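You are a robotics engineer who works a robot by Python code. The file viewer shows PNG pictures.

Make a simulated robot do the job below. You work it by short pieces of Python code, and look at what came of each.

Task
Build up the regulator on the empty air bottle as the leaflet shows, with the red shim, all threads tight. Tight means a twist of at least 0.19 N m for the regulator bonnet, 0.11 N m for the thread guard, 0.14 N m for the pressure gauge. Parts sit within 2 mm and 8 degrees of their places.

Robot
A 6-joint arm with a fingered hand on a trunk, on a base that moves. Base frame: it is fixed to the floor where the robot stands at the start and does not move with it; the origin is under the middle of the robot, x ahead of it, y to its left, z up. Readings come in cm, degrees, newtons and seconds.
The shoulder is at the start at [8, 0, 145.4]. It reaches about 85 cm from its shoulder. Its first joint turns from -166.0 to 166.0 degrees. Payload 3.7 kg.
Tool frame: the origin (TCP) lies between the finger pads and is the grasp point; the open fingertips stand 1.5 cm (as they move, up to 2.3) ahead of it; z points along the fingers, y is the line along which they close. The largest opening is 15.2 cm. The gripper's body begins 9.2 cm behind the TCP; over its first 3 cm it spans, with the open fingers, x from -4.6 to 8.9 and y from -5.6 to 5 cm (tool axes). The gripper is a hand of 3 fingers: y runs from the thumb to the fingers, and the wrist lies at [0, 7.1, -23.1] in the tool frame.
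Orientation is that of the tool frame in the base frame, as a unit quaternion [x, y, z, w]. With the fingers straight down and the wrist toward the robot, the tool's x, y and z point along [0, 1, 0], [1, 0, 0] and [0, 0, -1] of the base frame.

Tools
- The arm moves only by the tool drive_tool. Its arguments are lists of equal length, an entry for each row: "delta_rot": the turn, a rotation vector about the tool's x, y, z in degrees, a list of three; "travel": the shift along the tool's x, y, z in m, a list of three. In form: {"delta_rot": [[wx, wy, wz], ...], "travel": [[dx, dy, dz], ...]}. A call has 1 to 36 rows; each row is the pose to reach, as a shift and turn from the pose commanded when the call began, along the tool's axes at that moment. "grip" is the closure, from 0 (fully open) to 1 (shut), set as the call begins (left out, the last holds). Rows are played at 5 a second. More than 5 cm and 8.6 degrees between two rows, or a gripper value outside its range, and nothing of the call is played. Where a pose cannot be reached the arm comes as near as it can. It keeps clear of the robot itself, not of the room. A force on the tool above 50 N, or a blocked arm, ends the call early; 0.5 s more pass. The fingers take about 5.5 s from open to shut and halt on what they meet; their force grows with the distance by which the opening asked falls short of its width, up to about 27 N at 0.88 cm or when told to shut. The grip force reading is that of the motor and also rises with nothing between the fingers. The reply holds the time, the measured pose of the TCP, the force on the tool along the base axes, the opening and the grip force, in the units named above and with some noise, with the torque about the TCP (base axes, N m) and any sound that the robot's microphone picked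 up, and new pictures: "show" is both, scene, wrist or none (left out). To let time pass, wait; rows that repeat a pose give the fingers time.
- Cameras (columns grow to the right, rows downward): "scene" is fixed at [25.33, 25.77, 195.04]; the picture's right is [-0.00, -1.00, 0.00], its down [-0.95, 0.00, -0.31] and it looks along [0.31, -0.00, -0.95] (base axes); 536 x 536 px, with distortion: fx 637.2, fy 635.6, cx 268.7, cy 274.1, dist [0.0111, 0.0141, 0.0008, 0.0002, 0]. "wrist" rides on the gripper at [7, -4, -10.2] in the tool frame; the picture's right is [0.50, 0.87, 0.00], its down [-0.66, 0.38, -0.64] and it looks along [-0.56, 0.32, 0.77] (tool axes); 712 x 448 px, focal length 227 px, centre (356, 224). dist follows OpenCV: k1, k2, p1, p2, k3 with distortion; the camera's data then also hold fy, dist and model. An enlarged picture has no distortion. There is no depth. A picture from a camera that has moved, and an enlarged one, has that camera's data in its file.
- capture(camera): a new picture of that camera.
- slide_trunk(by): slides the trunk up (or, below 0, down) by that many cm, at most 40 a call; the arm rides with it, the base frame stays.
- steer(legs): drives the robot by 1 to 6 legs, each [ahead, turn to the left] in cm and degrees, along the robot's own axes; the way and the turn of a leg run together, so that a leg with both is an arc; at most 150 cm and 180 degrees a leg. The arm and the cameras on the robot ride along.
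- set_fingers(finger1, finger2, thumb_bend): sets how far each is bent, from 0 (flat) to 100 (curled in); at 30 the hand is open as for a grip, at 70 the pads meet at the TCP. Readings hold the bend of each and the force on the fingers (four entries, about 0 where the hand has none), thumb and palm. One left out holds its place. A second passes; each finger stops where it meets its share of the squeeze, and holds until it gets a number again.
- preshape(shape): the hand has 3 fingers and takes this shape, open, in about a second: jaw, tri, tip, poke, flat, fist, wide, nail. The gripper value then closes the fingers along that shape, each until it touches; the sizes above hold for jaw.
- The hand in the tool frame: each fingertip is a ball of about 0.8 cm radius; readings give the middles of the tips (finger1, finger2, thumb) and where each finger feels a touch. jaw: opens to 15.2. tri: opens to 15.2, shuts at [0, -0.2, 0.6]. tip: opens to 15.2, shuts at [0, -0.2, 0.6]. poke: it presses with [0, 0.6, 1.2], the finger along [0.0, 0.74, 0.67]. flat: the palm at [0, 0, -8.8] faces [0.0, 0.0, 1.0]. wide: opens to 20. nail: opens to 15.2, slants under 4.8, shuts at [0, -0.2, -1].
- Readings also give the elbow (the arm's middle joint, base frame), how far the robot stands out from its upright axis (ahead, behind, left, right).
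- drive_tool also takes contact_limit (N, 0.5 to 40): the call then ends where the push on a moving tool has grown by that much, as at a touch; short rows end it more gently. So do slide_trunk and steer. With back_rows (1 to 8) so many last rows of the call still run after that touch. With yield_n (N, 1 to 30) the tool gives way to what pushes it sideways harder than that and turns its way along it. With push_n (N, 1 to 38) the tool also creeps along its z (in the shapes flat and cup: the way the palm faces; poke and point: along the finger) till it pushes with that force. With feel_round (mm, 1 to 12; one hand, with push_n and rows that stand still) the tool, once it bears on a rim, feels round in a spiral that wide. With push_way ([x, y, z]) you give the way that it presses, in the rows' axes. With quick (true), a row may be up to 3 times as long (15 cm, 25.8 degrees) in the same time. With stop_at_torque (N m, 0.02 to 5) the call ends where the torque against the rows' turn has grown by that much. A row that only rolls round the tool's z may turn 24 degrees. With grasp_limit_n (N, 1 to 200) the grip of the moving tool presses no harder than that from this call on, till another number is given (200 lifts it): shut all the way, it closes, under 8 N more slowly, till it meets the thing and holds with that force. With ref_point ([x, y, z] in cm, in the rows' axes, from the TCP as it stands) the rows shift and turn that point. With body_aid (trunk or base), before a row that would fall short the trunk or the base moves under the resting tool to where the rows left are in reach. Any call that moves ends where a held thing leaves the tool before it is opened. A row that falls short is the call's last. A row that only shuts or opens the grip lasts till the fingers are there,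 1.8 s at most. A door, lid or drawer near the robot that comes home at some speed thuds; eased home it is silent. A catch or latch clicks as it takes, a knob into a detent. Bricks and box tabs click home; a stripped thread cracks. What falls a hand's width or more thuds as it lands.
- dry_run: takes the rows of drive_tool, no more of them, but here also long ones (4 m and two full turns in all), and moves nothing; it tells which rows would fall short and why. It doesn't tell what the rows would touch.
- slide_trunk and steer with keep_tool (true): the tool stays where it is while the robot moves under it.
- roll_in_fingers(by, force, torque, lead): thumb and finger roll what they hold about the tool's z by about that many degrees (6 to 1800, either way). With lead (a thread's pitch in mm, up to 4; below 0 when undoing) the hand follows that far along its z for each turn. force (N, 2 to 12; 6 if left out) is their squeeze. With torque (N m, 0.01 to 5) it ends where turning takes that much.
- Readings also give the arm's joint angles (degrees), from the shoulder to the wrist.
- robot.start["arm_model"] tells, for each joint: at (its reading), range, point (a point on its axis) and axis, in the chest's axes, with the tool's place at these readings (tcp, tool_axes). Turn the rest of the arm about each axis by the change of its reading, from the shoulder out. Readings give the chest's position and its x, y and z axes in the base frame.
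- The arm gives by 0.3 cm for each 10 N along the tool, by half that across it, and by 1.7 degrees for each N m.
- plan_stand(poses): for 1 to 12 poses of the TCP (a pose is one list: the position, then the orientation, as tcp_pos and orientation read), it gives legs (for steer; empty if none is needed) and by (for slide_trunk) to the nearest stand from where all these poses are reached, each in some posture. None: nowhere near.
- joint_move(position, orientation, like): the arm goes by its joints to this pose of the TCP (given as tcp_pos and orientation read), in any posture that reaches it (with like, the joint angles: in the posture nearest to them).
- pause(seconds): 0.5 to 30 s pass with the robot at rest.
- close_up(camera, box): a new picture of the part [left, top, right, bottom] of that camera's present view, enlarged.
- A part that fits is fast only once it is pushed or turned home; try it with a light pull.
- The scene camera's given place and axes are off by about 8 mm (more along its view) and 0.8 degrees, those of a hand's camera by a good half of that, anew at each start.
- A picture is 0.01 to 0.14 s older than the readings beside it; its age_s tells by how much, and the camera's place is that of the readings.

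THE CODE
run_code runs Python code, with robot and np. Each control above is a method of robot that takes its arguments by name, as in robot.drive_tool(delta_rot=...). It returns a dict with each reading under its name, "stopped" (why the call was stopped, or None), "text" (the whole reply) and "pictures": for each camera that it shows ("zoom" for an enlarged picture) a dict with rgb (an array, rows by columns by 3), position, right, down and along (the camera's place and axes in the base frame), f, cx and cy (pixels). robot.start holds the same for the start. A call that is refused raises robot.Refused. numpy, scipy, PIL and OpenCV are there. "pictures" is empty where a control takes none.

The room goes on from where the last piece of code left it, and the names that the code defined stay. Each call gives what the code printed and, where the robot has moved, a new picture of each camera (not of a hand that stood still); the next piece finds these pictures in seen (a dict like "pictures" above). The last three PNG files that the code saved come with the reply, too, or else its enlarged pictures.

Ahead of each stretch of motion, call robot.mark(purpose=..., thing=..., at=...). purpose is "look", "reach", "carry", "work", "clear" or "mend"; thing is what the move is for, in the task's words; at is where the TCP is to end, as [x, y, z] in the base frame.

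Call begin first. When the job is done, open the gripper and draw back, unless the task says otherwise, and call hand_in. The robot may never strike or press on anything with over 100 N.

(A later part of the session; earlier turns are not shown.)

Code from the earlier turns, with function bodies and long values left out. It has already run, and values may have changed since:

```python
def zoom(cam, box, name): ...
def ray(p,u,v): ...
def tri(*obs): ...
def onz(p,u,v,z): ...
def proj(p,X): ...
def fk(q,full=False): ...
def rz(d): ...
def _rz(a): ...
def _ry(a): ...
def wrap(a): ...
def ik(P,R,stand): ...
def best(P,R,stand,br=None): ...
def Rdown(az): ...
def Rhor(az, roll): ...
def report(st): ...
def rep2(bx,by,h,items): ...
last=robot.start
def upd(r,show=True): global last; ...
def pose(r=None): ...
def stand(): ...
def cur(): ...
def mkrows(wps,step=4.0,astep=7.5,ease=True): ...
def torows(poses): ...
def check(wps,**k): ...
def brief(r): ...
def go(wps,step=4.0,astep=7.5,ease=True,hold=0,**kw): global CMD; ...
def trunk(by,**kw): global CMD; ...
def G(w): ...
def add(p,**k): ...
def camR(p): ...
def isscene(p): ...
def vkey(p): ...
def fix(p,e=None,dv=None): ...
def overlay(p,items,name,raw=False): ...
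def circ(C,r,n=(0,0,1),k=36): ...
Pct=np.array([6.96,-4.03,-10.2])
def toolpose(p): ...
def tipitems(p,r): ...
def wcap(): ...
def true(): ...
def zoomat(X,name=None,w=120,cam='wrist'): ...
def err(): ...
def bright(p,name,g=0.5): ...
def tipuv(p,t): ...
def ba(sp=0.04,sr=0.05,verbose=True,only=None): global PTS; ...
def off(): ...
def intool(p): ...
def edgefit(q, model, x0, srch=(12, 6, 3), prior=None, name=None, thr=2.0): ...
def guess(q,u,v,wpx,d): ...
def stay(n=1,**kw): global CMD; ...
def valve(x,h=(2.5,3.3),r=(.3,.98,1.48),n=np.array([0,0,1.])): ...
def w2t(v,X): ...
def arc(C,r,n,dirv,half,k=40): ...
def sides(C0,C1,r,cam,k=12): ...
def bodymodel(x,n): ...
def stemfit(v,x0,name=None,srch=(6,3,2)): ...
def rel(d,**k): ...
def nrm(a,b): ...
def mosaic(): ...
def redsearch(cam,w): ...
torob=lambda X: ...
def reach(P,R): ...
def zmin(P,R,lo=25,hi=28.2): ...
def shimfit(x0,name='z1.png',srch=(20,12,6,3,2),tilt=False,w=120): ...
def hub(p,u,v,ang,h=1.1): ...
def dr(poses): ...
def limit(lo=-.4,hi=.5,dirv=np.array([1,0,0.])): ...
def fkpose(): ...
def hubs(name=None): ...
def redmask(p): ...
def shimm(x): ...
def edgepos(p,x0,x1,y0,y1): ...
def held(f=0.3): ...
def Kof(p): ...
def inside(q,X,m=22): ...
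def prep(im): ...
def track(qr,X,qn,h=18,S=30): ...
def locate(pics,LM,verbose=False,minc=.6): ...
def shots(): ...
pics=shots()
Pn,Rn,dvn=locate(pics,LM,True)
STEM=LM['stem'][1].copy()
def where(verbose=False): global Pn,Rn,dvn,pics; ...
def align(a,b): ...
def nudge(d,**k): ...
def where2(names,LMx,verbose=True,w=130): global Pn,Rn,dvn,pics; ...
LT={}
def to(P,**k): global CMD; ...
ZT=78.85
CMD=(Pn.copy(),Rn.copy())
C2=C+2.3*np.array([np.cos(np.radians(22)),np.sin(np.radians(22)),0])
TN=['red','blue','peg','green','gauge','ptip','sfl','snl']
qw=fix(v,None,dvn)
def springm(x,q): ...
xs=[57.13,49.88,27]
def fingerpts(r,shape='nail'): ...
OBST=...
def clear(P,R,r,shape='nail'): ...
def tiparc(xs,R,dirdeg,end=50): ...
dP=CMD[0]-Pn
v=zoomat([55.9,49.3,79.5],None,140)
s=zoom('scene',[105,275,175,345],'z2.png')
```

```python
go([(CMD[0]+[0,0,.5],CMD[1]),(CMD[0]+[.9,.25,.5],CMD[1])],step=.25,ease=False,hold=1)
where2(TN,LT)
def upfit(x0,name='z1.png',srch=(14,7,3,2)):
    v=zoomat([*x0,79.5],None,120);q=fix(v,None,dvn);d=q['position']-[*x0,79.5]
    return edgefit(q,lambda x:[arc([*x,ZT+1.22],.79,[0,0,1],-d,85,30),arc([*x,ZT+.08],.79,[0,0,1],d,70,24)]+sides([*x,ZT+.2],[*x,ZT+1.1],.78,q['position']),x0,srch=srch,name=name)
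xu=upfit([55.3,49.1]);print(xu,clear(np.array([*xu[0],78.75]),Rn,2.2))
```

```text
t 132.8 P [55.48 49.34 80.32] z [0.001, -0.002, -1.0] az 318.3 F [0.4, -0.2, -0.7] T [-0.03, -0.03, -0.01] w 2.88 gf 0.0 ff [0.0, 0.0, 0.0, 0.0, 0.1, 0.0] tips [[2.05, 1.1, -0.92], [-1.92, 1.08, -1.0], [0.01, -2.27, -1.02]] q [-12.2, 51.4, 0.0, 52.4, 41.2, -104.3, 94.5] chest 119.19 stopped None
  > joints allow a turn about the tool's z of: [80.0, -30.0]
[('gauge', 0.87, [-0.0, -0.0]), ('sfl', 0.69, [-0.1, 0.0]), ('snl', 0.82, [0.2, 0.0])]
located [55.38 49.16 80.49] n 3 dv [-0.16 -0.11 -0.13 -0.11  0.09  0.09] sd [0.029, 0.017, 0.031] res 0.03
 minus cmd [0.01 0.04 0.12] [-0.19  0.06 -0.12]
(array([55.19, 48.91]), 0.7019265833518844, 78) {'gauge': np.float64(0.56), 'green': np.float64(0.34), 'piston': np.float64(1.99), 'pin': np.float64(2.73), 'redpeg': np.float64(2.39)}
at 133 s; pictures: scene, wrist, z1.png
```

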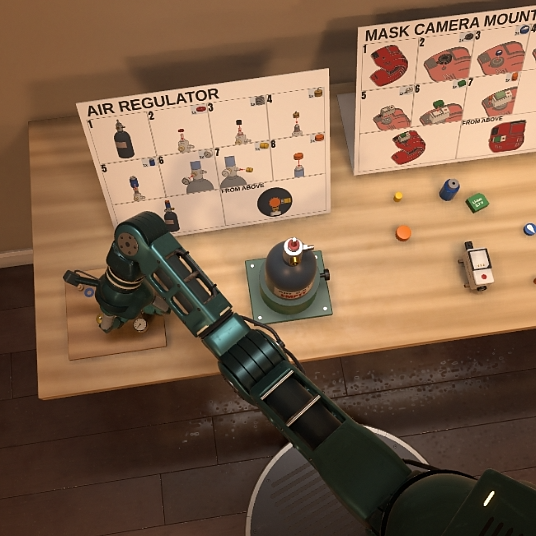

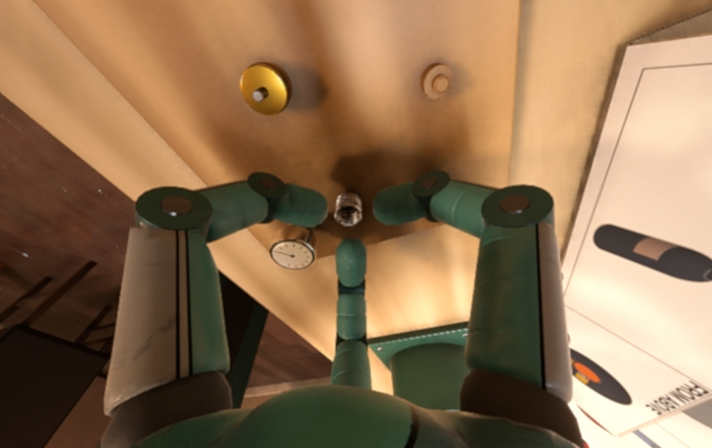

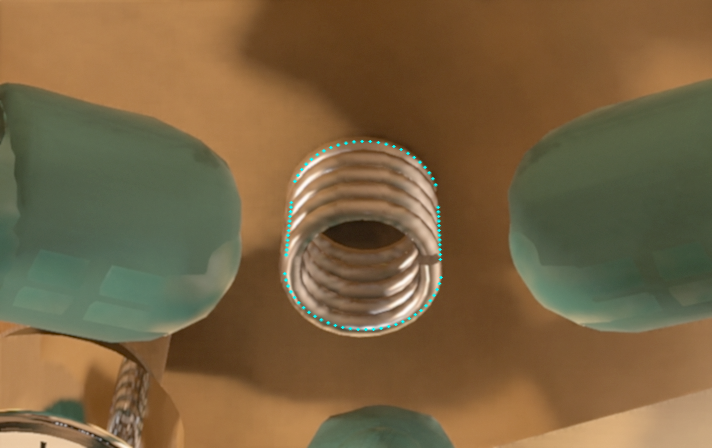

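```python
robot.mark(purpose='reach',thing='spring',at=[55.2,48.9,78.7])
to([55.18,48.91,78.68],step=.25,contact_limit=2.5)
def sprtool(x0,name='z1.png',srch=(10,5,3,2)):
    P,R=true();v=zoomat(P+R@[0,0,-.7],None,110);q=intool(v)
    def m(x):
        n=nrm(*x[3:]);return [arc(x[:3]+n*.57,.8,n,-Pct,95,36),arc(x[:3]-n*.57,.8,n,Pct,30,14),arc(x[:3]+n*.57,.61,n,Pct,50,14)]
    return edgefit(q,m,x0,srch=srch,name=name,prior=np.array([.3,.3,.03,.02,.02]))
print(sprtool([0,0,-.82,0,0]))
```

```text
t 134.8 P [55.27 48.92 78.72] z [0.001, -0.002, -1.0] az 318.3 F [0.0, 0.8, -0.2] T [-0.03, -0.01, 0.06] w 2.89 gf 0.0 ff [0.1, 0.1, 0.0, 0.0, 0.0, 0.0] tips [[1.96, 1.13, -1.02], [-1.92, 1.08, -1.0], [0.01, -2.27, -1.02]] q [-12.2, 49.9, 0.0, 51.7, 40.8, -102.6, 93.0] chest 119.19 stopped None
  > joints allow a turn about the tool's z of: [80.0, -30.0]
(array([ 0.05,  0.03, -0.78,  0.06, -0.03]), 0.5128966363054218, 64)
at 135 s; pictures: scene, wrist, z1.png
```

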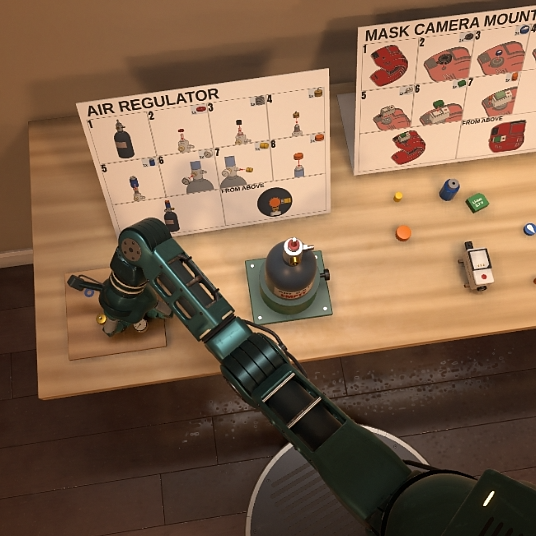

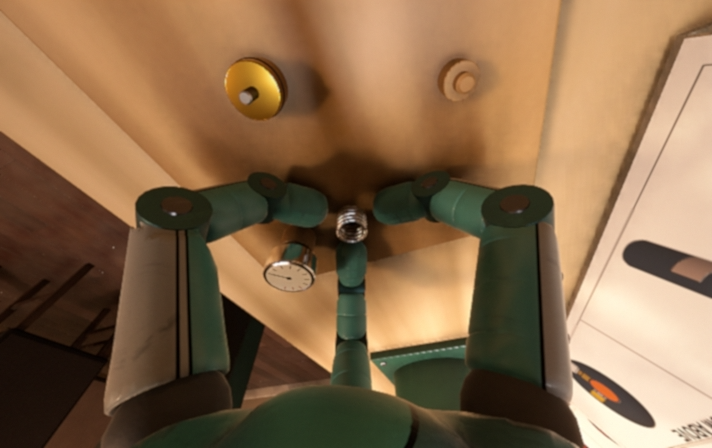

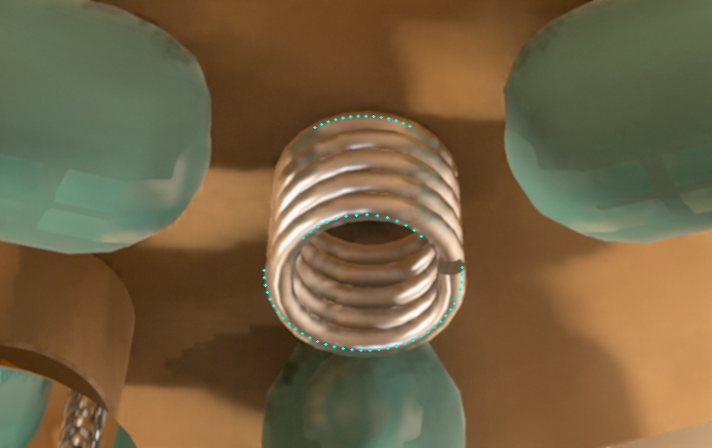

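```python
nudge([0,0,-.08],hold=7,grip=G(1.35),grasp_limit_n=2.6)
print(sprtool([0,0,-.85,0,0],'z1.png'))
upd(robot.pause(seconds=2),False);brief(last)
print(sprtool([0,0,-.85,0,0],'z2.png'))
```

```text
t 137.0 P [55.08 48.98 78.56] z [0.001, -0.002, -1.0] az 318.3 F [0.0, 0.6, 0.7] T [0.02, 0.02, -0.02] w 1.53 gf 2.6 ff [2.1, 1.9, 0.0, 0.1, 1.0, 0.1] tips [[1.38, 0.69, -0.95], [-1.28, 0.65, -1.0], [0.01, -1.6, -1.11]] q [-12.2, 49.8, 0.0, 51.6, 40.8, -102.4, 92.9] chest 119.19 stopped None
  > mean force: [-0.02, -0.13, 0.07]
  > touch: [[0.72, 0.61, -0.92], [-0.7, 0.48, -0.85], [0.08, -0.98, -1.09]]
  > joints allow a turn about the tool's z of: [80.0, -30.0]
(array([ 0.19, -0.1 , -1.05,  0.04, -0.01]), 0.3431743769001118, 64)
t 139.0 P [55.08 48.98 78.56] z [0.001, -0.002, -1.0] az 318.3 F [-0.1, -0.3, -0.2] T [-0.02, -0.01, -0.01] w 1.53 gf 2.9 ff [2.2, 1.9, 0.0, 0.1, 1.0, 0.0] tips [[1.38, 0.69, -0.95], [-1.28, 0.65, -1.0], [0.01, -1.6, -1.11]] q [-12.2, 49.8, 0.0, 51.6, 40.8, -102.4, 92.9] chest 119.19 stopped None
  > mean force: [0.03, -0.01, 0.5]
  > touch: [[0.84, 0.48, -0.82], [-0.7, 0.51, -0.89], [-0.03, -0.88, -1.08]]
(array([ 0.19, -0.1 , -1.04,  0.03, -0.01]), 0.5131529586648489, 64)
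at 139 s; pictures: scene, wrist, z1.png, z2.png
```

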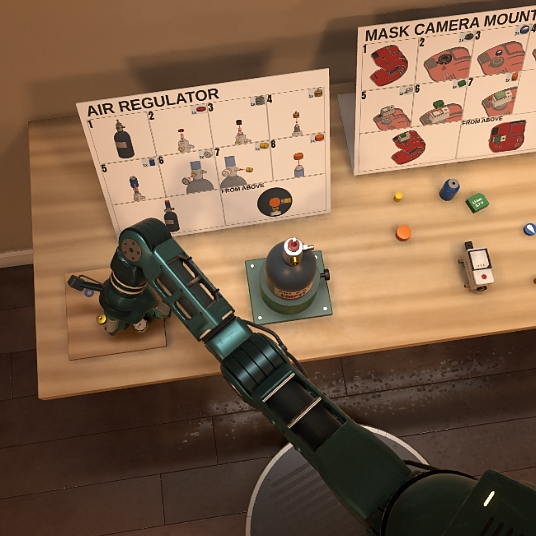

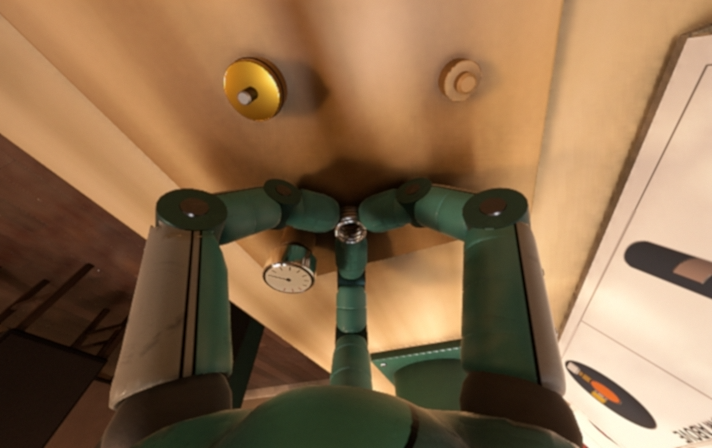

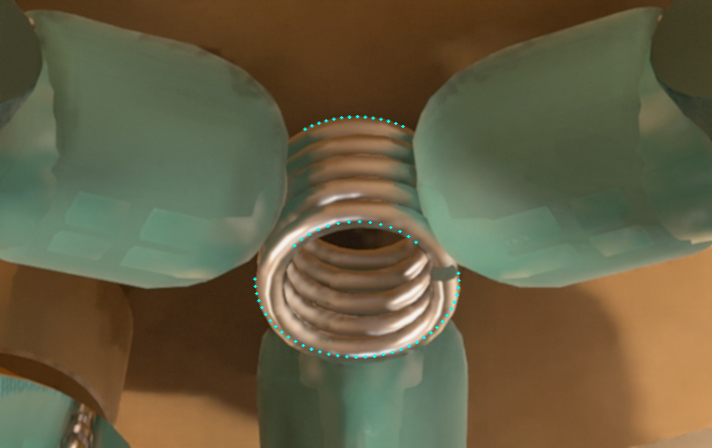

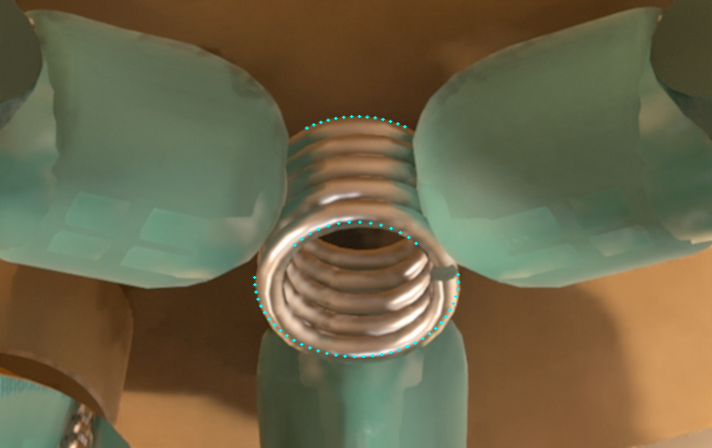

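```python
robot.mark(purpose='carry',thing='spring',at=[60.2,21.1,102.3])
nudge([0,0,.45],step=.15,hold=4)
print(sprtool([0.1,-.05,-.92,0,0],'z1.png'))
```

```text
t 140.5 P [55.27 48.9  78.9 ] z [0.001, -0.002, -1.0] az 318.3 F [0.0, -0.3, 0.2] T [0.01, -0.01, -0.02] w 1.53 gf 2.4 ff [1.8, 1.8, 0.0, 0.1, 0.9, 0.0] tips [[1.38, 0.69, -0.95], [-1.28, 0.65, -1.0], [0.01, -1.6, -1.11]] q [-12.2, 50.0, 0.0, 51.9, 40.9, -102.9, 93.2] chest 119.19 stopped None
  > mean force: [0.01, 0.2, 0.04]
  > touch: [[0.68, 0.48, -0.94], [-0.6, 0.47, -1.03], [-0.03, -0.91, -1.16]]
  > joints allow a turn about the tool's z of: [80.0, -30.0]
(array([ 0.18, -0.1 , -1.03,  0.05,  0.  ]), 0.2980450216129498, 64)
at 141 s; pictures: scene, wrist, z1.png
```

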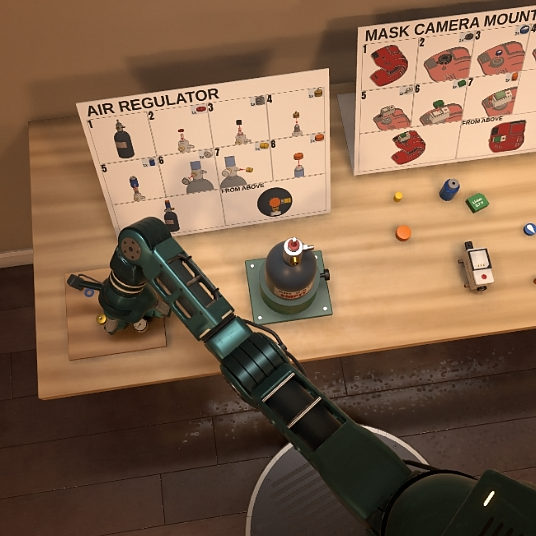

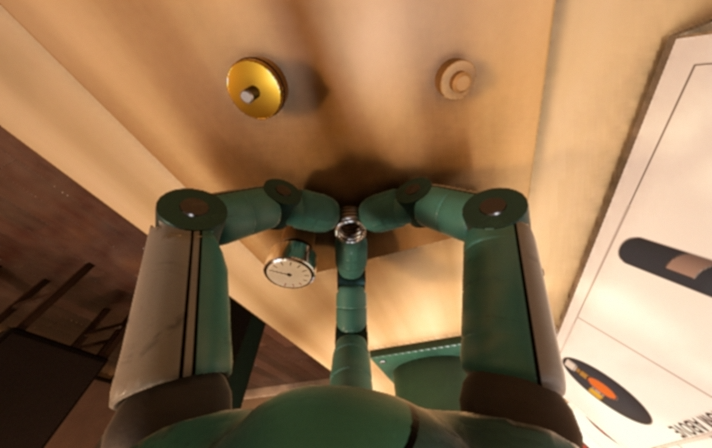

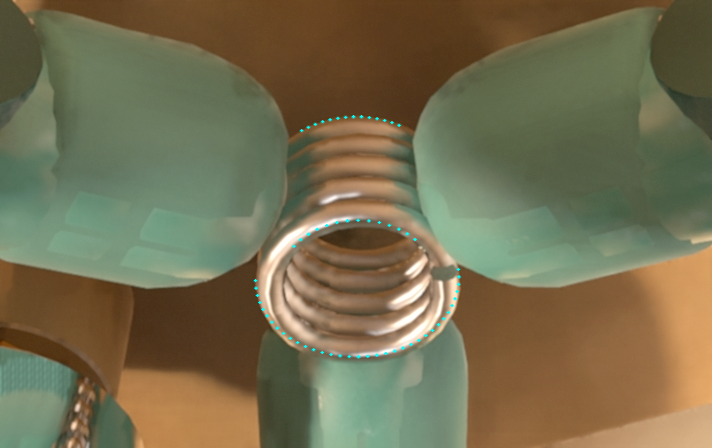

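```python
OFFB=np.array([-.2,-.08,.28]) # true minus commanded over the bottle, old bookkeeping
def centre(TC):
    T=np.mean(TC,0);A_=2*(T[1:,:2]-T[0,:2]);b=(T[1:,:2]**2).sum(1)-(T[0,:2]**2).sum();c=np.linalg.solve(A_,b);return c,np.linalg.norm(T[0,:2]-c),T[:,2]
TC=[[[0.72,0.61,-0.92],[-0.7,0.48,-0.85],[0.08,-0.98,-1.09]],[[0.84,0.48,-0.82],[-0.7,0.51,-0.89],[-0.03,-0.88,-1.08]],last['touch']]
trunk(28.2);assert held(.5);TC.append(last['touch'])
wps=[(STEM+[0,0,1.1],Rdown(232))]
wps=[(wps[0][0]+[-.3,3,1.0],Rdown(238))]+wps
assert dr(mkrows(wps,step=3)).startswith('every')
go(wps,step=2.5,astep=5.5,hold=1);assert held(.5);TC.append(last['touch']);c=centre(TC);print(c)
SKIP={'stem','hex1','hex2'}
where();mouth=np.array([*c[0],-.25]);print('mouth minus stem',Pn+Rn@mouth-STEM)
print(sprtool([0.1,-.05,-.92,0,0],'z1.png'))
```

```text
t 144.8 P [ 55.17  49.03 107.04] z [0.001, -0.002, -1.0] az 318.3 F [-0.1, -0.7, 0.8] T [0.01, 0.0, 0.0] w 1.54 gf 2.5 ff [1.6, 1.5, 0.1, 0.0, 1.1, 0.0] tips [[1.38, 0.69, -0.95], [-1.32, 0.71, -1.1], [0.01, -1.6, -1.11]] q [-12.1, 50.2, 0.0, 51.7, 40.8, -102.8, 93.2] chest 147.4 stopped None
  > touch: [[0.7, 0.45, -1.0], [-0.61, 0.46, -1.0], [-0.03, -0.86, -1.06]]
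t 149.1 P [ 60.28  21.16 105.46] z [0.001, 0.004, -1.0] az 231.7 F [0.6, 0.2, 0.2] T [0.0, 0.01, -0.03] w 1.55 gf 2.9 ff [1.7, 1.6, 0.0, 0.0, 0.9, 0.1] tips [[1.31, 0.63, -1.1], [-1.32, 0.71, -1.1], [0.01, -1.6, -1.11]] q [17.5, 17.3, 0.0, 108.9, 24.2, -92.8, 149.4] chest 147.41 stopped None
  > touch: [[0.69, 0.51, -1.14], [-0.54, 0.5, -1.1], [0.07, -0.96, -1.04]]
  > joints allow a turn about the tool's z of: [20.0, -50.0]
(array([ 0.06, -0.05]), np.float64(0.8696779803280387), array([-0.96, -0.97, -1.09]))
located [ 60.04  21.11 105.53] n 11 dv [ 0.04 -0.02  0.02  0.06 -0.08 -0.02] sd [0.009, 0.006, 0.005] res 0.06
 minus cmd [-0.15  0.02  0.05] [ 0.29 -0.08 -0.12]
mouth minus stem [-0.07  0.03  1.4 ]
(array([ 0.09, -0.04, -0.9 ,  0.03, -0.06]), 0.5136482151708663, 64)
at 149 s; pictures: scene, wrist, z1.png
```

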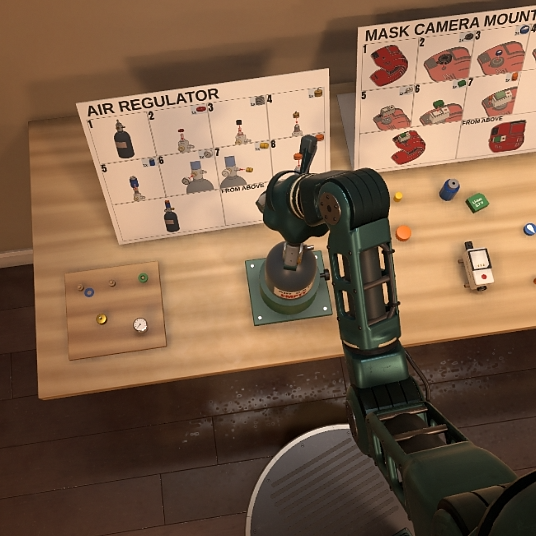

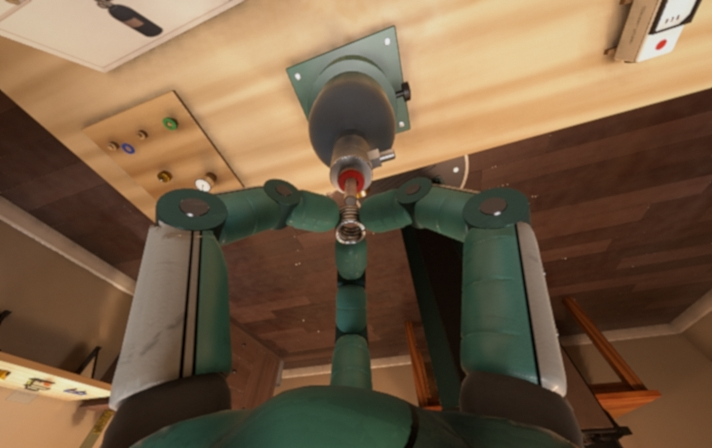

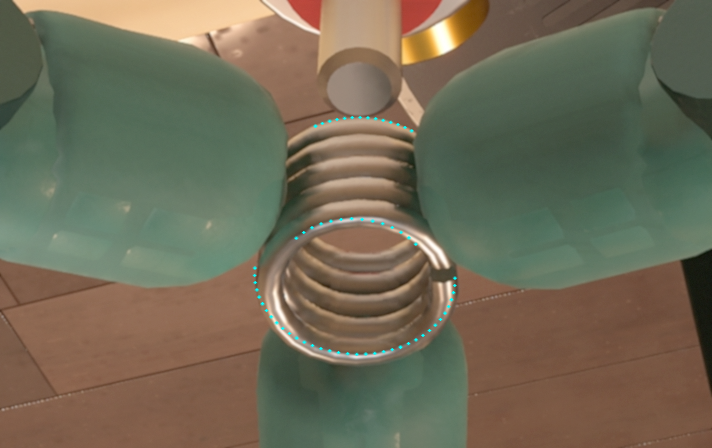

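```python
def slow(offsets,**kw):
    global CMD
    c0=CMD;P0=Pn.copy();poses=[(c0[0]+np.array(o,float),c0[1]) for o in offsets]
    r=robot.drive_tool(**torows(poses),**kw);upd(r,False);brief(r)
    CMD=poses[-1]
    if r['stopped']:
        d=(np.array(r['tcp_pos'])+true()[0])/2-P0;O=np.vstack([np.zeros(3),offsets]);e=O[-1]/np.linalg.norm(O[-1]);s_=O@e
        CMD=(c0[0]+np.array([np.interp(d@e,s_,O[:,i]) for i in range(3)]),c0[1])
    return r
zs=np.r_[.4,.8,1.1,np.arange(1.25,1.8,.13),2.1,2.5,2.9,3.15,3.35]
slow([[.06,-.03,-z] for z in zs],contact_limit=2.2);where();print('mouth minus stem',Pn+Rn@mouth-STEM)
P,R=true();v=zoomat(P+R@[0,0,-.3],None,130);bright(v,'z1.png',.6);
```

```text
t 152.2 P [ 60.23  21.15 102.08] z [0.001, 0.004, -1.0] az 231.8 F [0.2, -0.6, 0.4] T [0.0, 0.0, -0.01] w 1.55 gf 2.8 ff [1.7, 1.6, 0.0, 0.0, 1.0, 0.0] tips [[1.31, 0.63, -1.1], [-1.32, 0.71, -1.1], [0.01, -1.6, -1.11]] q [17.4, 15.1, 0.0, 104.2, 24.2, -86.5, 146.6] chest 147.41 stopped None
  > touch: [[0.67, 0.47, -1.08], [-0.68, 0.48, -1.0], [0.03, -0.98, -1.11]]
  > joints allow a turn about the tool's z of: [20.0, -60.0]
located [ 60.14  21.17 102.15] n 9 dv [ 0.02 -0.   -0.03  0.13  0.01 -0.02] sd [0.009, 0.005, 0.004] res 0.11
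 minus cmd [-0.11  0.11  0.02] [ 0.25 -0.02 -0.06]
mouth minus stem [ 0.03  0.09 -1.98]
at 152 s; pictures: scene, wrist, z1.png
```

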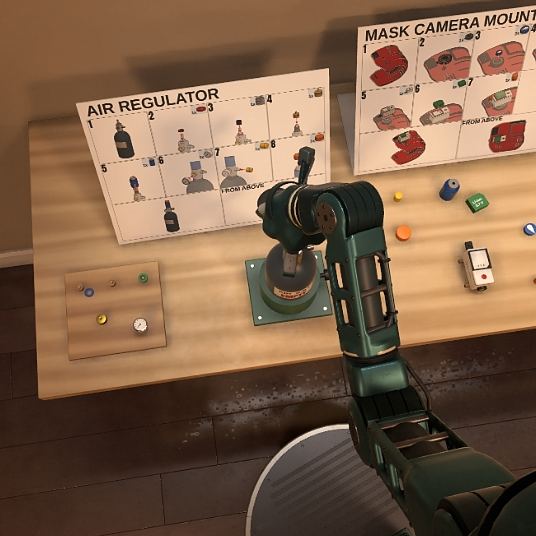

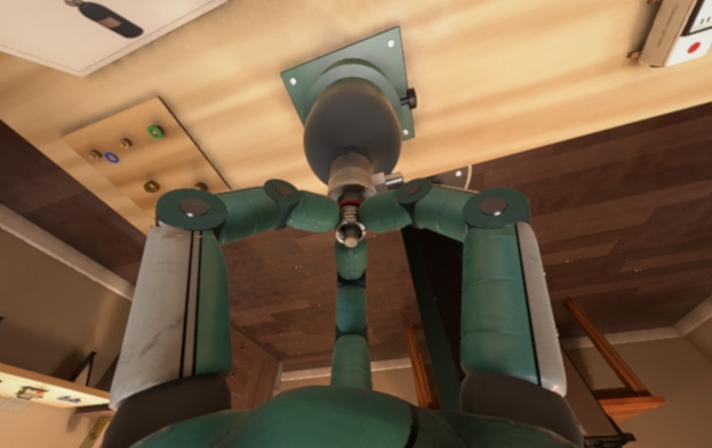

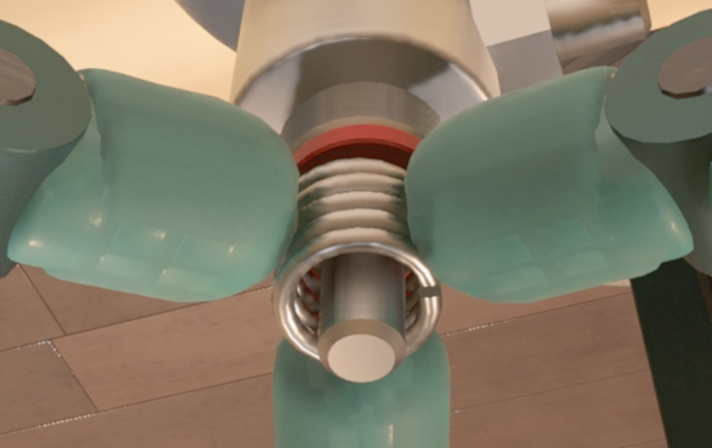

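```python
nudge([-.02,-.07,-.14],hold=1)
robot.mark(purpose='clear',thing='spring',at=[60.2,21.1,106])
stay(1,grip=G(2.9))
PI=PTS['ptip'].copy();robot.mark(purpose='reach',thing='piston',at=[53.3,55.9,78.7])
go([(CMD[0]+[0,0,4.2],CMD[1])],step=1.8)
where();v=zoomat(STEM+[0,0,-1.5],None,110);bright(v,'z2.png',.6)
wps=[((PI[0],PI[1],108.3),Rdown(264))];assert dr(mkrows(wps)).startswith('every')
print(best([*PI[:2],78.6],Rdown(264),(*stand()[:3],120),(1,1)),clear(np.array([*PI[:2],78.7]),Rdown(264),2.3))
go(wps);trunk(-27.4)
where2(TN,LT)
def pisw(x0,name='z1.png',srch=(14,7,3,2)):
    v=zoomat([*x0,80],None,120);q=fix(v,None,dvn);d=q['position']-[*x0,79.5]
    return edgefit(q,lambda x:[arc([*x,ZT+1.2],.9,[0,0,1],-d,80,30),arc([*x,ZT+.03],.9,[0,0,1],d,60,24),circ([*x,ZT+2.03],.15,k=12)],x0,srch=srch,name=name)
xp=pisw(PI[:2]);print(PI,xp)
```

```text
t 153.1 P [ 60.22  21.07 101.92] z [0.001, 0.004, -1.0] az 231.8 F [1.0, 0.2, 0.6] T [0.02, -0.01, 0.0] w 1.55 gf 2.3 ff [1.6, 1.8, 0.0, 0.1, 1.2, 0.0] tips [[1.31, 0.63, -1.1], [-1.32, 0.71, -1.1], [0.01, -1.6, -1.11]] q [17.7, 15.0, 0.0, 104.1, 24.3, -86.3, 146.3] chest 147.41 stopped None
  > touch: [[0.64, 0.53, -1.16], [-0.56, 0.53, -1.13], [0.03, -0.96, -1.08]]
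  > joints allow a turn about the tool's z of: [20.0, -60.0]
t 154.3 P [ 60.22  21.05 101.9 ] z [0.001, 0.004, -1.0] az 231.8 F [-0.3, 0.4, -0.4] T [0.0, 0.03, -0.03] w 2.83 gf 0.1 ff [0.1, 0.0, 0.0, 0.0, 0.1, 0.0] tips [[1.95, 1.06, -1.03], [-1.94, 1.1, -1.0], [-0.03, -2.14, -1.02]] q [17.7, 14.9, 0.0, 104.1, 24.3, -86.3, 146.3] chest 147.41 stopped None
  > mean force: [-0.01, 0.26, 0.31]
  > joints allow a turn about the tool's z of: [20.0, -60.0]
t 155.4 P [ 60.35  21.11 106.09] z [0.001, 0.004, -1.0] az 231.7 F [0.2, 0.4, 0.3] T [0.02, 0.02, 0.03] w 2.86 gf 0.0 ff [0.0, 0.0, 0.0, 0.0, 0.0, 0.0] tips [[1.95, 1.06, -1.03], [-1.94, 1.1, -1.0], [0.06, -2.31, -1.07]] q [17.7, 18.0, 0.0, 109.6, 24.3, -94.0, 149.8] chest 147.4 stopped None
  > joints allow a turn about the tool's z of: [20.0, -50.0]
located [ 60.13  21.06 106.19] n 11 dv [-0.08  0.03 -0.02  0.09 -0.01 -0.01] sd [0.01, 0.006, 0.005] res 0.06
 minus cmd [-0.1   0.08 -0.  ] [ 0.27 -0.12 -0.06]
(np.float64(25.106963498889627), array([-21.52,  44.71,   0.  ,  60.42,  21.33, -71.09, 146.89]), (1, 1)) {'gauge': np.float64(3.87), 'green': np.float64(3.97), 'piston': np.float64(0.4), 'pin': np.float64(1.15), 'redpeg': np.float64(1.72)}
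t 158.0 P [ 53.46  55.77 108.34] z [-0.002, 0.002, -1.0] az 263.8 F [0.4, -0.1, 0.1] T [0.0, 0.0, -0.01] w 2.86 gf 0.0 ff [0.0, 0.1, 0.1, 0.1, 0.0, 0.0] tips [[1.95, 1.06, -1.03], [-1.94, 1.1, -1.0], [0.06, -2.31, -1.07]] q [-21.4, 45.5, 0.0, 63.9, 20.9, -75.0, 148.6] chest 147.4 stopped None
  > joints allow a turn about the tool's z of: [20.0, -50.0]
t 161.9 P [53.53 55.75 81.02] z [-0.002, 0.004, -1.0] az 263.7 F [0.2, 0.5, -0.8] T [0.01, 0.03, 0.01] w 2.86 gf 0.1 ff [0.0, 0.1, 0.1, 0.0, 0.1, 0.0] tips [[1.95, 1.06, -1.03], [-1.94, 1.1, -1.0], [0.06, -2.31, -1.07]] q [-21.3, 45.3, 0.0, 64.1, 21.0, -74.9, 148.6] chest 120.17 stopped None
[('peg', 0.75, [-0.1, 0.1]), ('gauge', 0.94, [0.4, -0.3]), ('snl', 0.84, [-0.1, 0.2])]
located [53.34 55.77 81.04] n 3 dv [ 0.01  0.06 -0.01 -0.1   0.09  0.11] sd [0.027, 0.007, 0.024] res 0.19
 minus cmd [ 0.03 -0.09  0.14] [ 0.11  0.17 -0.07]
[53.31 55.85 80.88] (array([53.27, 55.86]), 0.4861906989842753, 66)
at 162 s; pictures: scene, wrist, z2.png, z1.png
```

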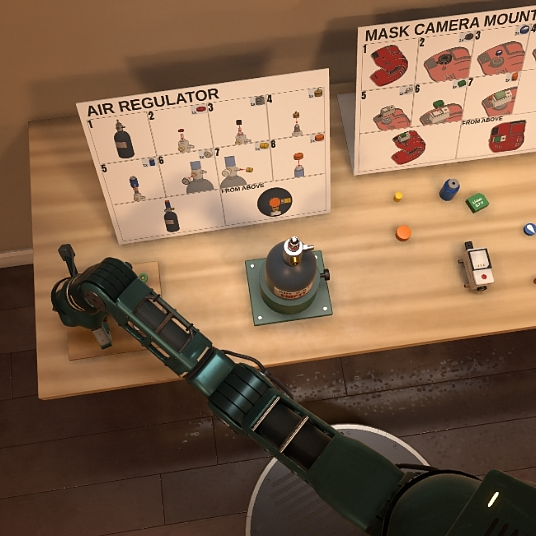

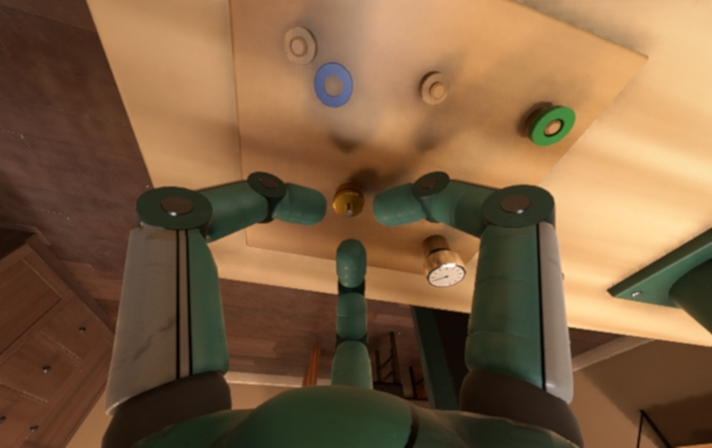

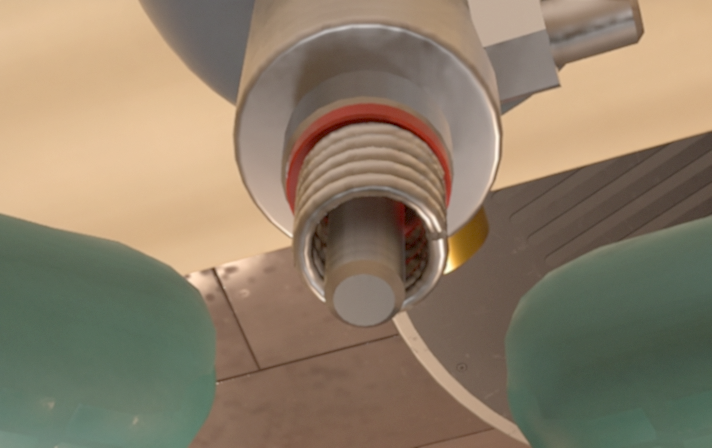

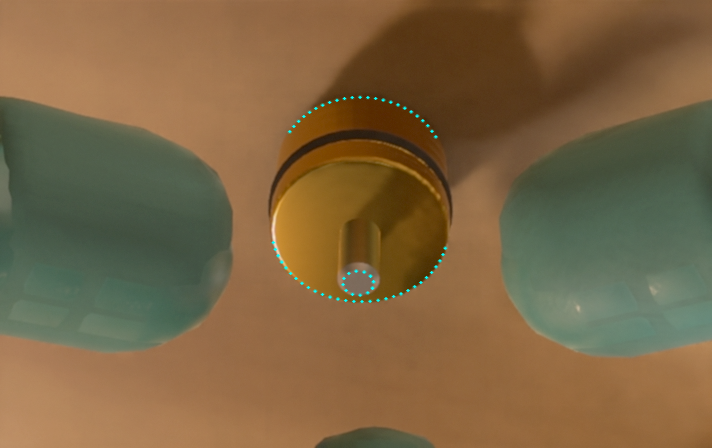

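```python
d=np.array([53.28,55.86,0])-[*Pn[:2],0]
slow([d+[0,0,z-Pn[2]] for z in (80.6,80.1,79.6,79.2,78.95,78.8,78.7,78.62)],contact_limit=2.5)
def pistool(x0,name='z1.png',srch=(10,5,3,2),prior=(.3,.3,.3,.2,.2)):
    P,R=true();v=zoomat(P+R@[0,0,-.9],None,110);q=intool(v)
    def m(x):
        n=nrm(*x[3:]);return [arc(x[:3]+n*1.17,.9,n,-Pct,80,36),arc(x[:3]+n*.03,.9,n,Pct,28,14),circ(x[:3]+n*2.0,.15,n,14)]+sides(x[:3]+n*1.3,x[:3]+n*1.9,.2,Pct,6)
    return edgefit(q,m,x0,srch=srch,name=name,prior=np.array(prior))
x1=pistool([0,0,-.2,0,0],prior=(.3,.3,.1,.002,.002));print(x1)
stay(3,grip=G(1.5),grasp_limit_n=2.8);TC=[last.get('touch')]
x2=pistool(x1[0],'z2.png',prior=(.1,.1,.01,.05,.05));print(x2)
```

```text
t 163.8 P [53.28 55.79 78.6 ] z [-0.002, 0.004, -1.0] az 263.7 F [0.7, 0.4, 1.6] T [0.0, -0.02, -0.02] w 2.87 gf 0.0 ff [0.0, 0.1, 0.1, 0.0, 1.5, 0.0] tips [[1.95, 1.06, -1.03], [-1.94, 1.1, -1.0], [0.06, -2.31, -1.07]] q [-21.4, 44.6, 0.0, 60.5, 21.5, -70.7, 147.0] chest 120.17 stopped None
  > touch: [-, -, [0.0, -2.08, -0.24]]
  > joints allow a turn about the tool's z of: [20.0, -50.0]
(array([ 0.08, -0.05, -0.33,  0.  , -0.01]), 0.274651949691514, 73)
t 165.3 P [53.38 55.95 78.57] z [-0.002, 0.004, -1.0] az 263.7 F [0.7, -0.4, 1.8] T [0.04, -0.01, -0.01] w 1.84 gf 2.7 ff [0.9, 1.3, 0.0, 0.1, 1.3, 0.0] tips [[1.44, 0.84, -1.12], [-1.43, 0.84, -1.04], [-0.03, -1.77, -1.1]] q [-21.4, 44.6, 0.0, 60.2, 21.4, -70.6, 147.0] chest 120.17 stopped None
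  > mean force: [0.03, 0.13, 1.59]
  > touch: [[0.86, 0.62, -0.9], [-1.0, 0.54, -0.94], [-0.08, -1.17, -0.74]]
  > joints allow a turn about the tool's z of: [20.0, -50.0]
(array([ 0.19, -0.12, -0.4 ,  0.  , -0.01]), 0.2601541263657038, 73)
at 165 s; pictures: scene, wrist, z1.png, z2.png
```

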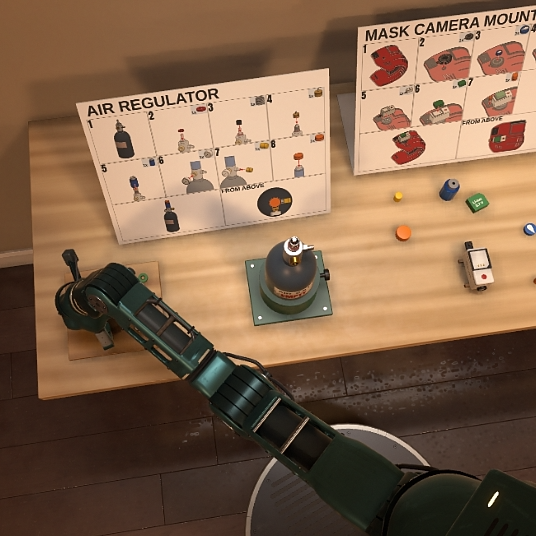

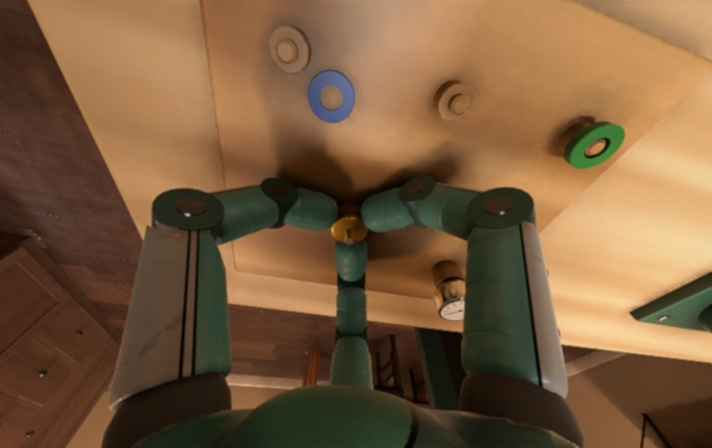

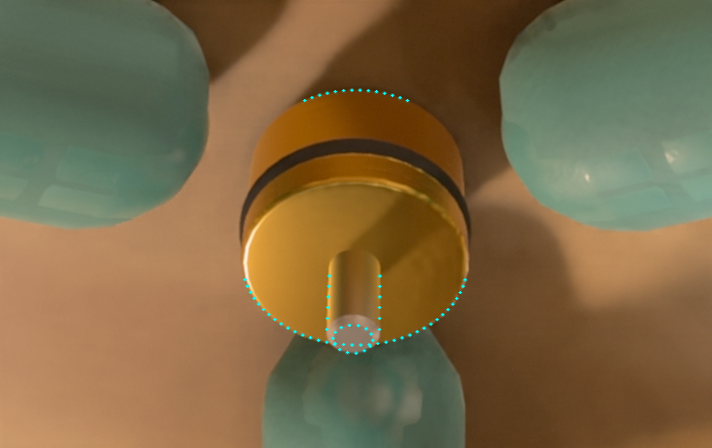

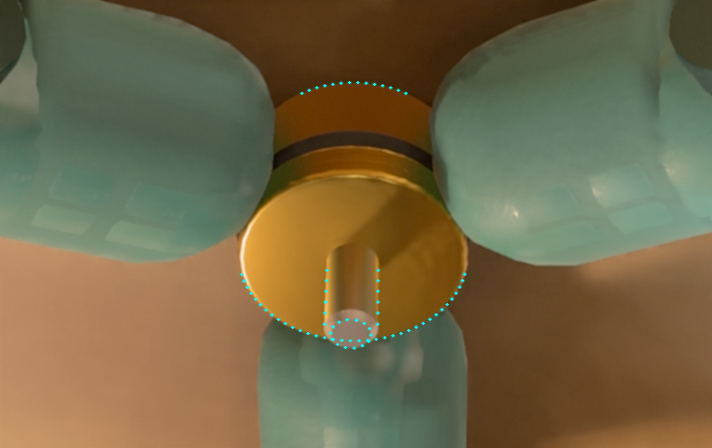

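```python
robot.mark(purpose='carry',thing='piston',at=[60.2,21.1,103.4])
nudge([0,0,.5],step=.17,hold=3);TC=[last.get('touch')]
x3=pistool(x2[0],'z1.png',prior=(.1,.1,.01,.05,.05));print(x3)
```

```text
t 166.7 P [53.46 55.8  78.81] z [-0.002, 0.004, -1.0] az 263.7 F [0.7, -0.1, 0.5] T [0.0, 0.01, -0.01] w 1.75 gf 2.9 ff [1.7, 1.5, 0.0, 0.1, 1.8, 0.0] tips [[1.32, 0.71, -1.1], [-1.43, 0.84, -1.04], [-0.03, -1.77, -1.1]] q [-21.4, 44.7, 0.0, 60.8, 21.3, -71.3, 147.2] chest 120.17 stopped None
  > mean force: [0.04, -0.23, 0.16]
  > touch: [[0.71, 0.52, -1.05], [-0.76, 0.3, -1.16], [-0.08, -0.93, -1.15]]
  > joints allow a turn about the tool's z of: [20.0, -50.0]
(array([ 0.16, -0.11, -0.4 ,  0.02, -0.02]), 0.25023109446637504, 76)
at 167 s; pictures: scene, wrist, z1.png
```

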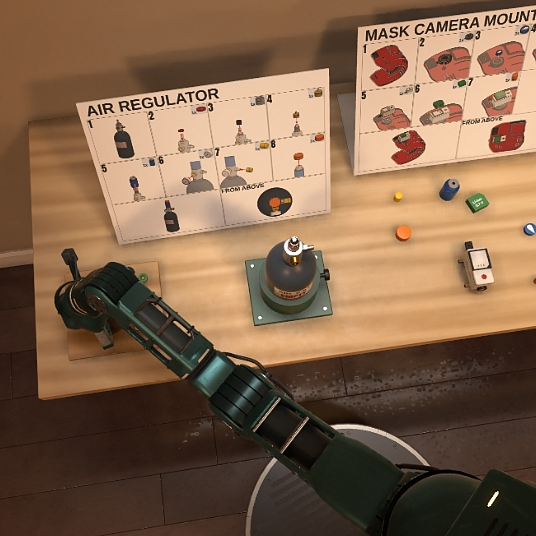

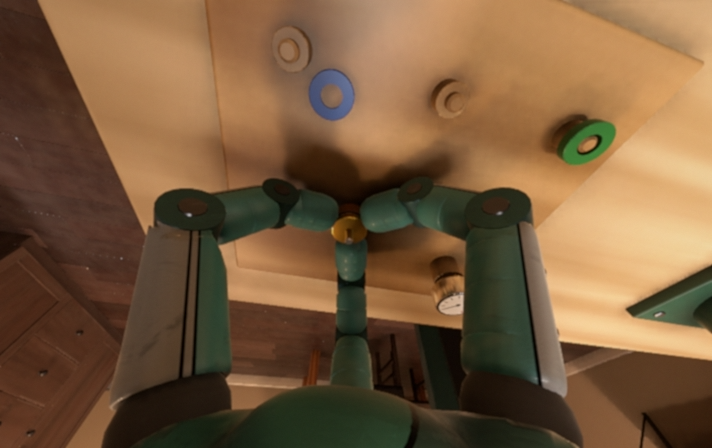

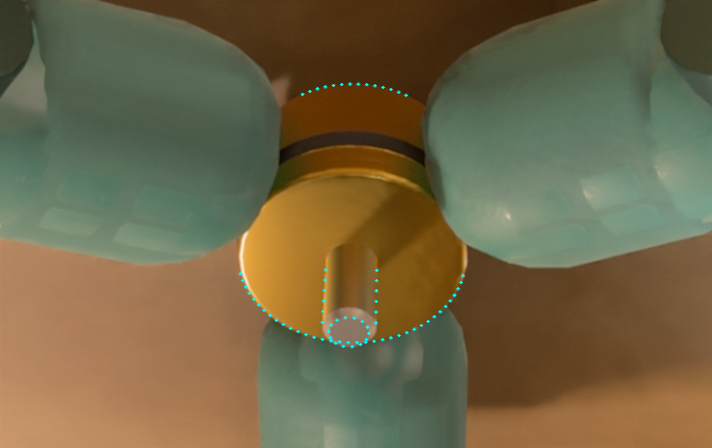

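```python
trunk(27.2);assert held(.5);TC.append(last['touch'])
wps=[(STEM+[0.1,-.03,.5],Rdown(232))]
wps=[(wps[0][0]+[-.3,3,1.2],Rdown(235))]+wps
assert dr(mkrows(wps,step=3)).startswith('every')
go(wps,step=2.5,astep=5.5,hold=1);assert held(.5);TC.append(last['touch']);c=centre(TC);print(c)
where()
x4=pistool(x3[0],'z1.png',prior=(.1,.1,.01,.05,.05));print(x4)
def alongray(x,z):
    o=intool(pics[0])['position'];return o+(x[:3]-o)*(z-o[2])/(x[2]-o[2])
mouth=alongray(x4[0],-.24);print('mouth',mouth,'minus stem',Pn+Rn@mouth-STEM)
```

```text
t 170.7 P [ 53.46  55.89 105.98] z [-0.002, 0.004, -1.0] az 263.7 F [0.2, -0.3, -0.6] T [-0.02, 0.02, 0.0] w 1.75 gf 2.7 ff [1.6, 1.6, 0.1, 0.1, 1.8, 0.1] tips [[1.32, 0.71, -1.1], [-1.43, 0.84, -1.04], [-0.03, -1.77, -1.1]] q [-21.5, 44.7, 0.0, 61.0, 21.3, -71.4, 147.3] chest 147.15 stopped None
  > touch: [[0.72, 0.47, -1.02], [-0.77, 0.45, -1.23], [-0.04, -1.01, -1.09]]
t 174.3 P [ 60.27  20.9  104.79] z [0.005, 0.002, -1.0] az 231.8 F [-0.2, -0.6, -0.2] T [0.03, 0.0, 0.01] w 1.66 gf 2.6 ff [1.3, 1.7, 0.0, 0.1, 1.6, 0.0] tips [[1.41, 0.8, -0.94], [-1.29, 0.81, -1.13], [0.02, -1.69, -0.99]] q [17.9, 17.1, 0.0, 108.1, 24.3, -91.9, 148.5] chest 147.16 stopped None
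  > touch: [[0.84, 0.52, -1.17], [-0.71, 0.42, -1.19], [-0.03, -0.92, -0.97]]
  > joints allow a turn about the tool's z of: [20.0, -50.0]
(array([ 0.04, -0.05]), np.float64(0.9051294387976199), array([-1.08, -1.19, -1.07]))
located [ 60.27  20.88 104.8 ] n 8 dv [-0.07 -0.03  0.01 -0.02 -0.07  0.04] sd [0.01, 0.005, 0.005] res 0.03
 minus cmd [-0.02 -0.17 -0.08] [ 0.18 -0.2  -0.01]
(array([ 0.16, -0.11, -0.38,  0.08, -0.06]), 0.24248158016388965, 76)
mouth [ 0.07 -0.06 -0.24] minus stem [ 0.17 -0.2   0.66]
at 174 s; pictures: scene, wrist, z1.png
```

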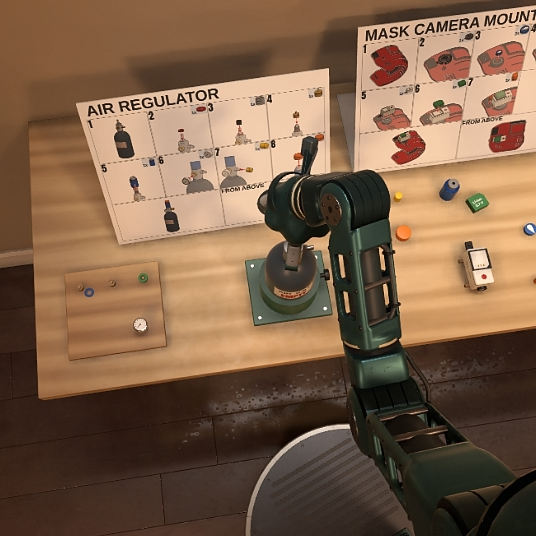

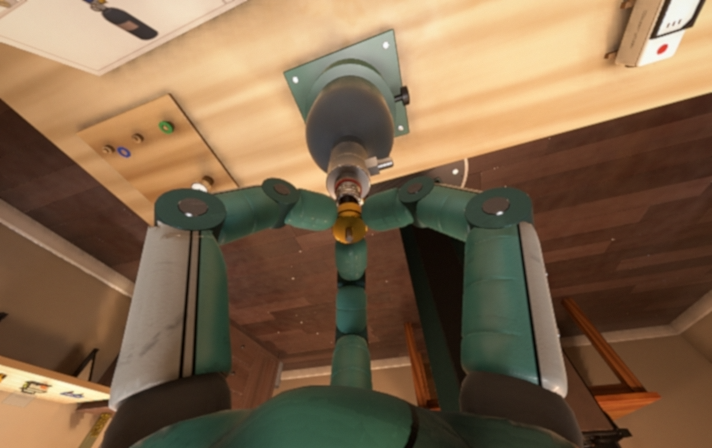

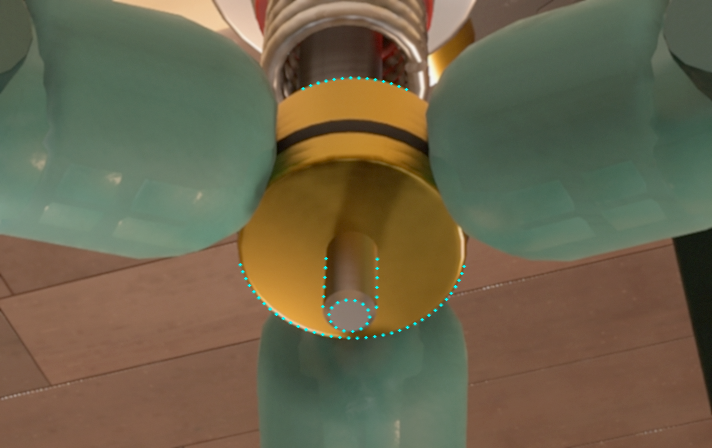

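```python
mouth=np.array([.02,-.015,-.14])
def aim(mouth,n,target,axis=np.array([0,0,1.]),**k):
    dR=align(Rn@n,axis);Rt=dR@Rn;Pt=target-Rt@mouth
    return go([(CMD[0]+Pt-Pn,dR@CMD[1])],**k)
aim(mouth,nrm(.08,-.055),STEM+[0,0,.25],step=.2,astep=1.5,hold=1)
where();print('minus stem',Pn+Rn@mouth-STEM)
x5=pistool(x4[0],'z1.png',prior=(.1,.1,.1,.05,.05),srch=(6,3,2));print(x5)
```

```text
t 175.7 P [ 60.12  21.1  104.4 ] z [0.092, -0.009, -0.996] az 232.0 F [0.3, 0.6, -0.8] T [-0.03, 0.0, 0.0] w 1.63 gf 3.1 ff [1.5, 1.5, 0.0, 0.1, 1.6, 0.0] tips [[1.41, 0.8, -0.94], [-1.49, 0.83, -1.02], [0.02, -1.69, -0.99]] q [16.3, 13.5, 0.0, 111.8, 22.0, -87.4, 146.8] chest 147.16 stopped None
  > touch: [[0.69, 0.46, -1.14], [-0.77, 0.45, -1.09], [-0.17, -0.98, -0.98]]
  > joints allow a turn about the tool's z of: [20.0, -50.0]
located [ 60.1   21.08 104.51] n 8 dv [-0.12  0.03  0.02  0.06  0.08  0.02] sd [0.009, 0.006, 0.005] res 0.04
 minus cmd [-0.1  -0.17 -0.06] [ 0.09  0.07 -0.04]
minus stem [-0.08  0.    0.27]
(array([ 0.17, -0.12, -0.33,  0.02, -0.03]), 0.2503709579903665, 76)
at 176 s; pictures: scene, wrist, z1.png
```

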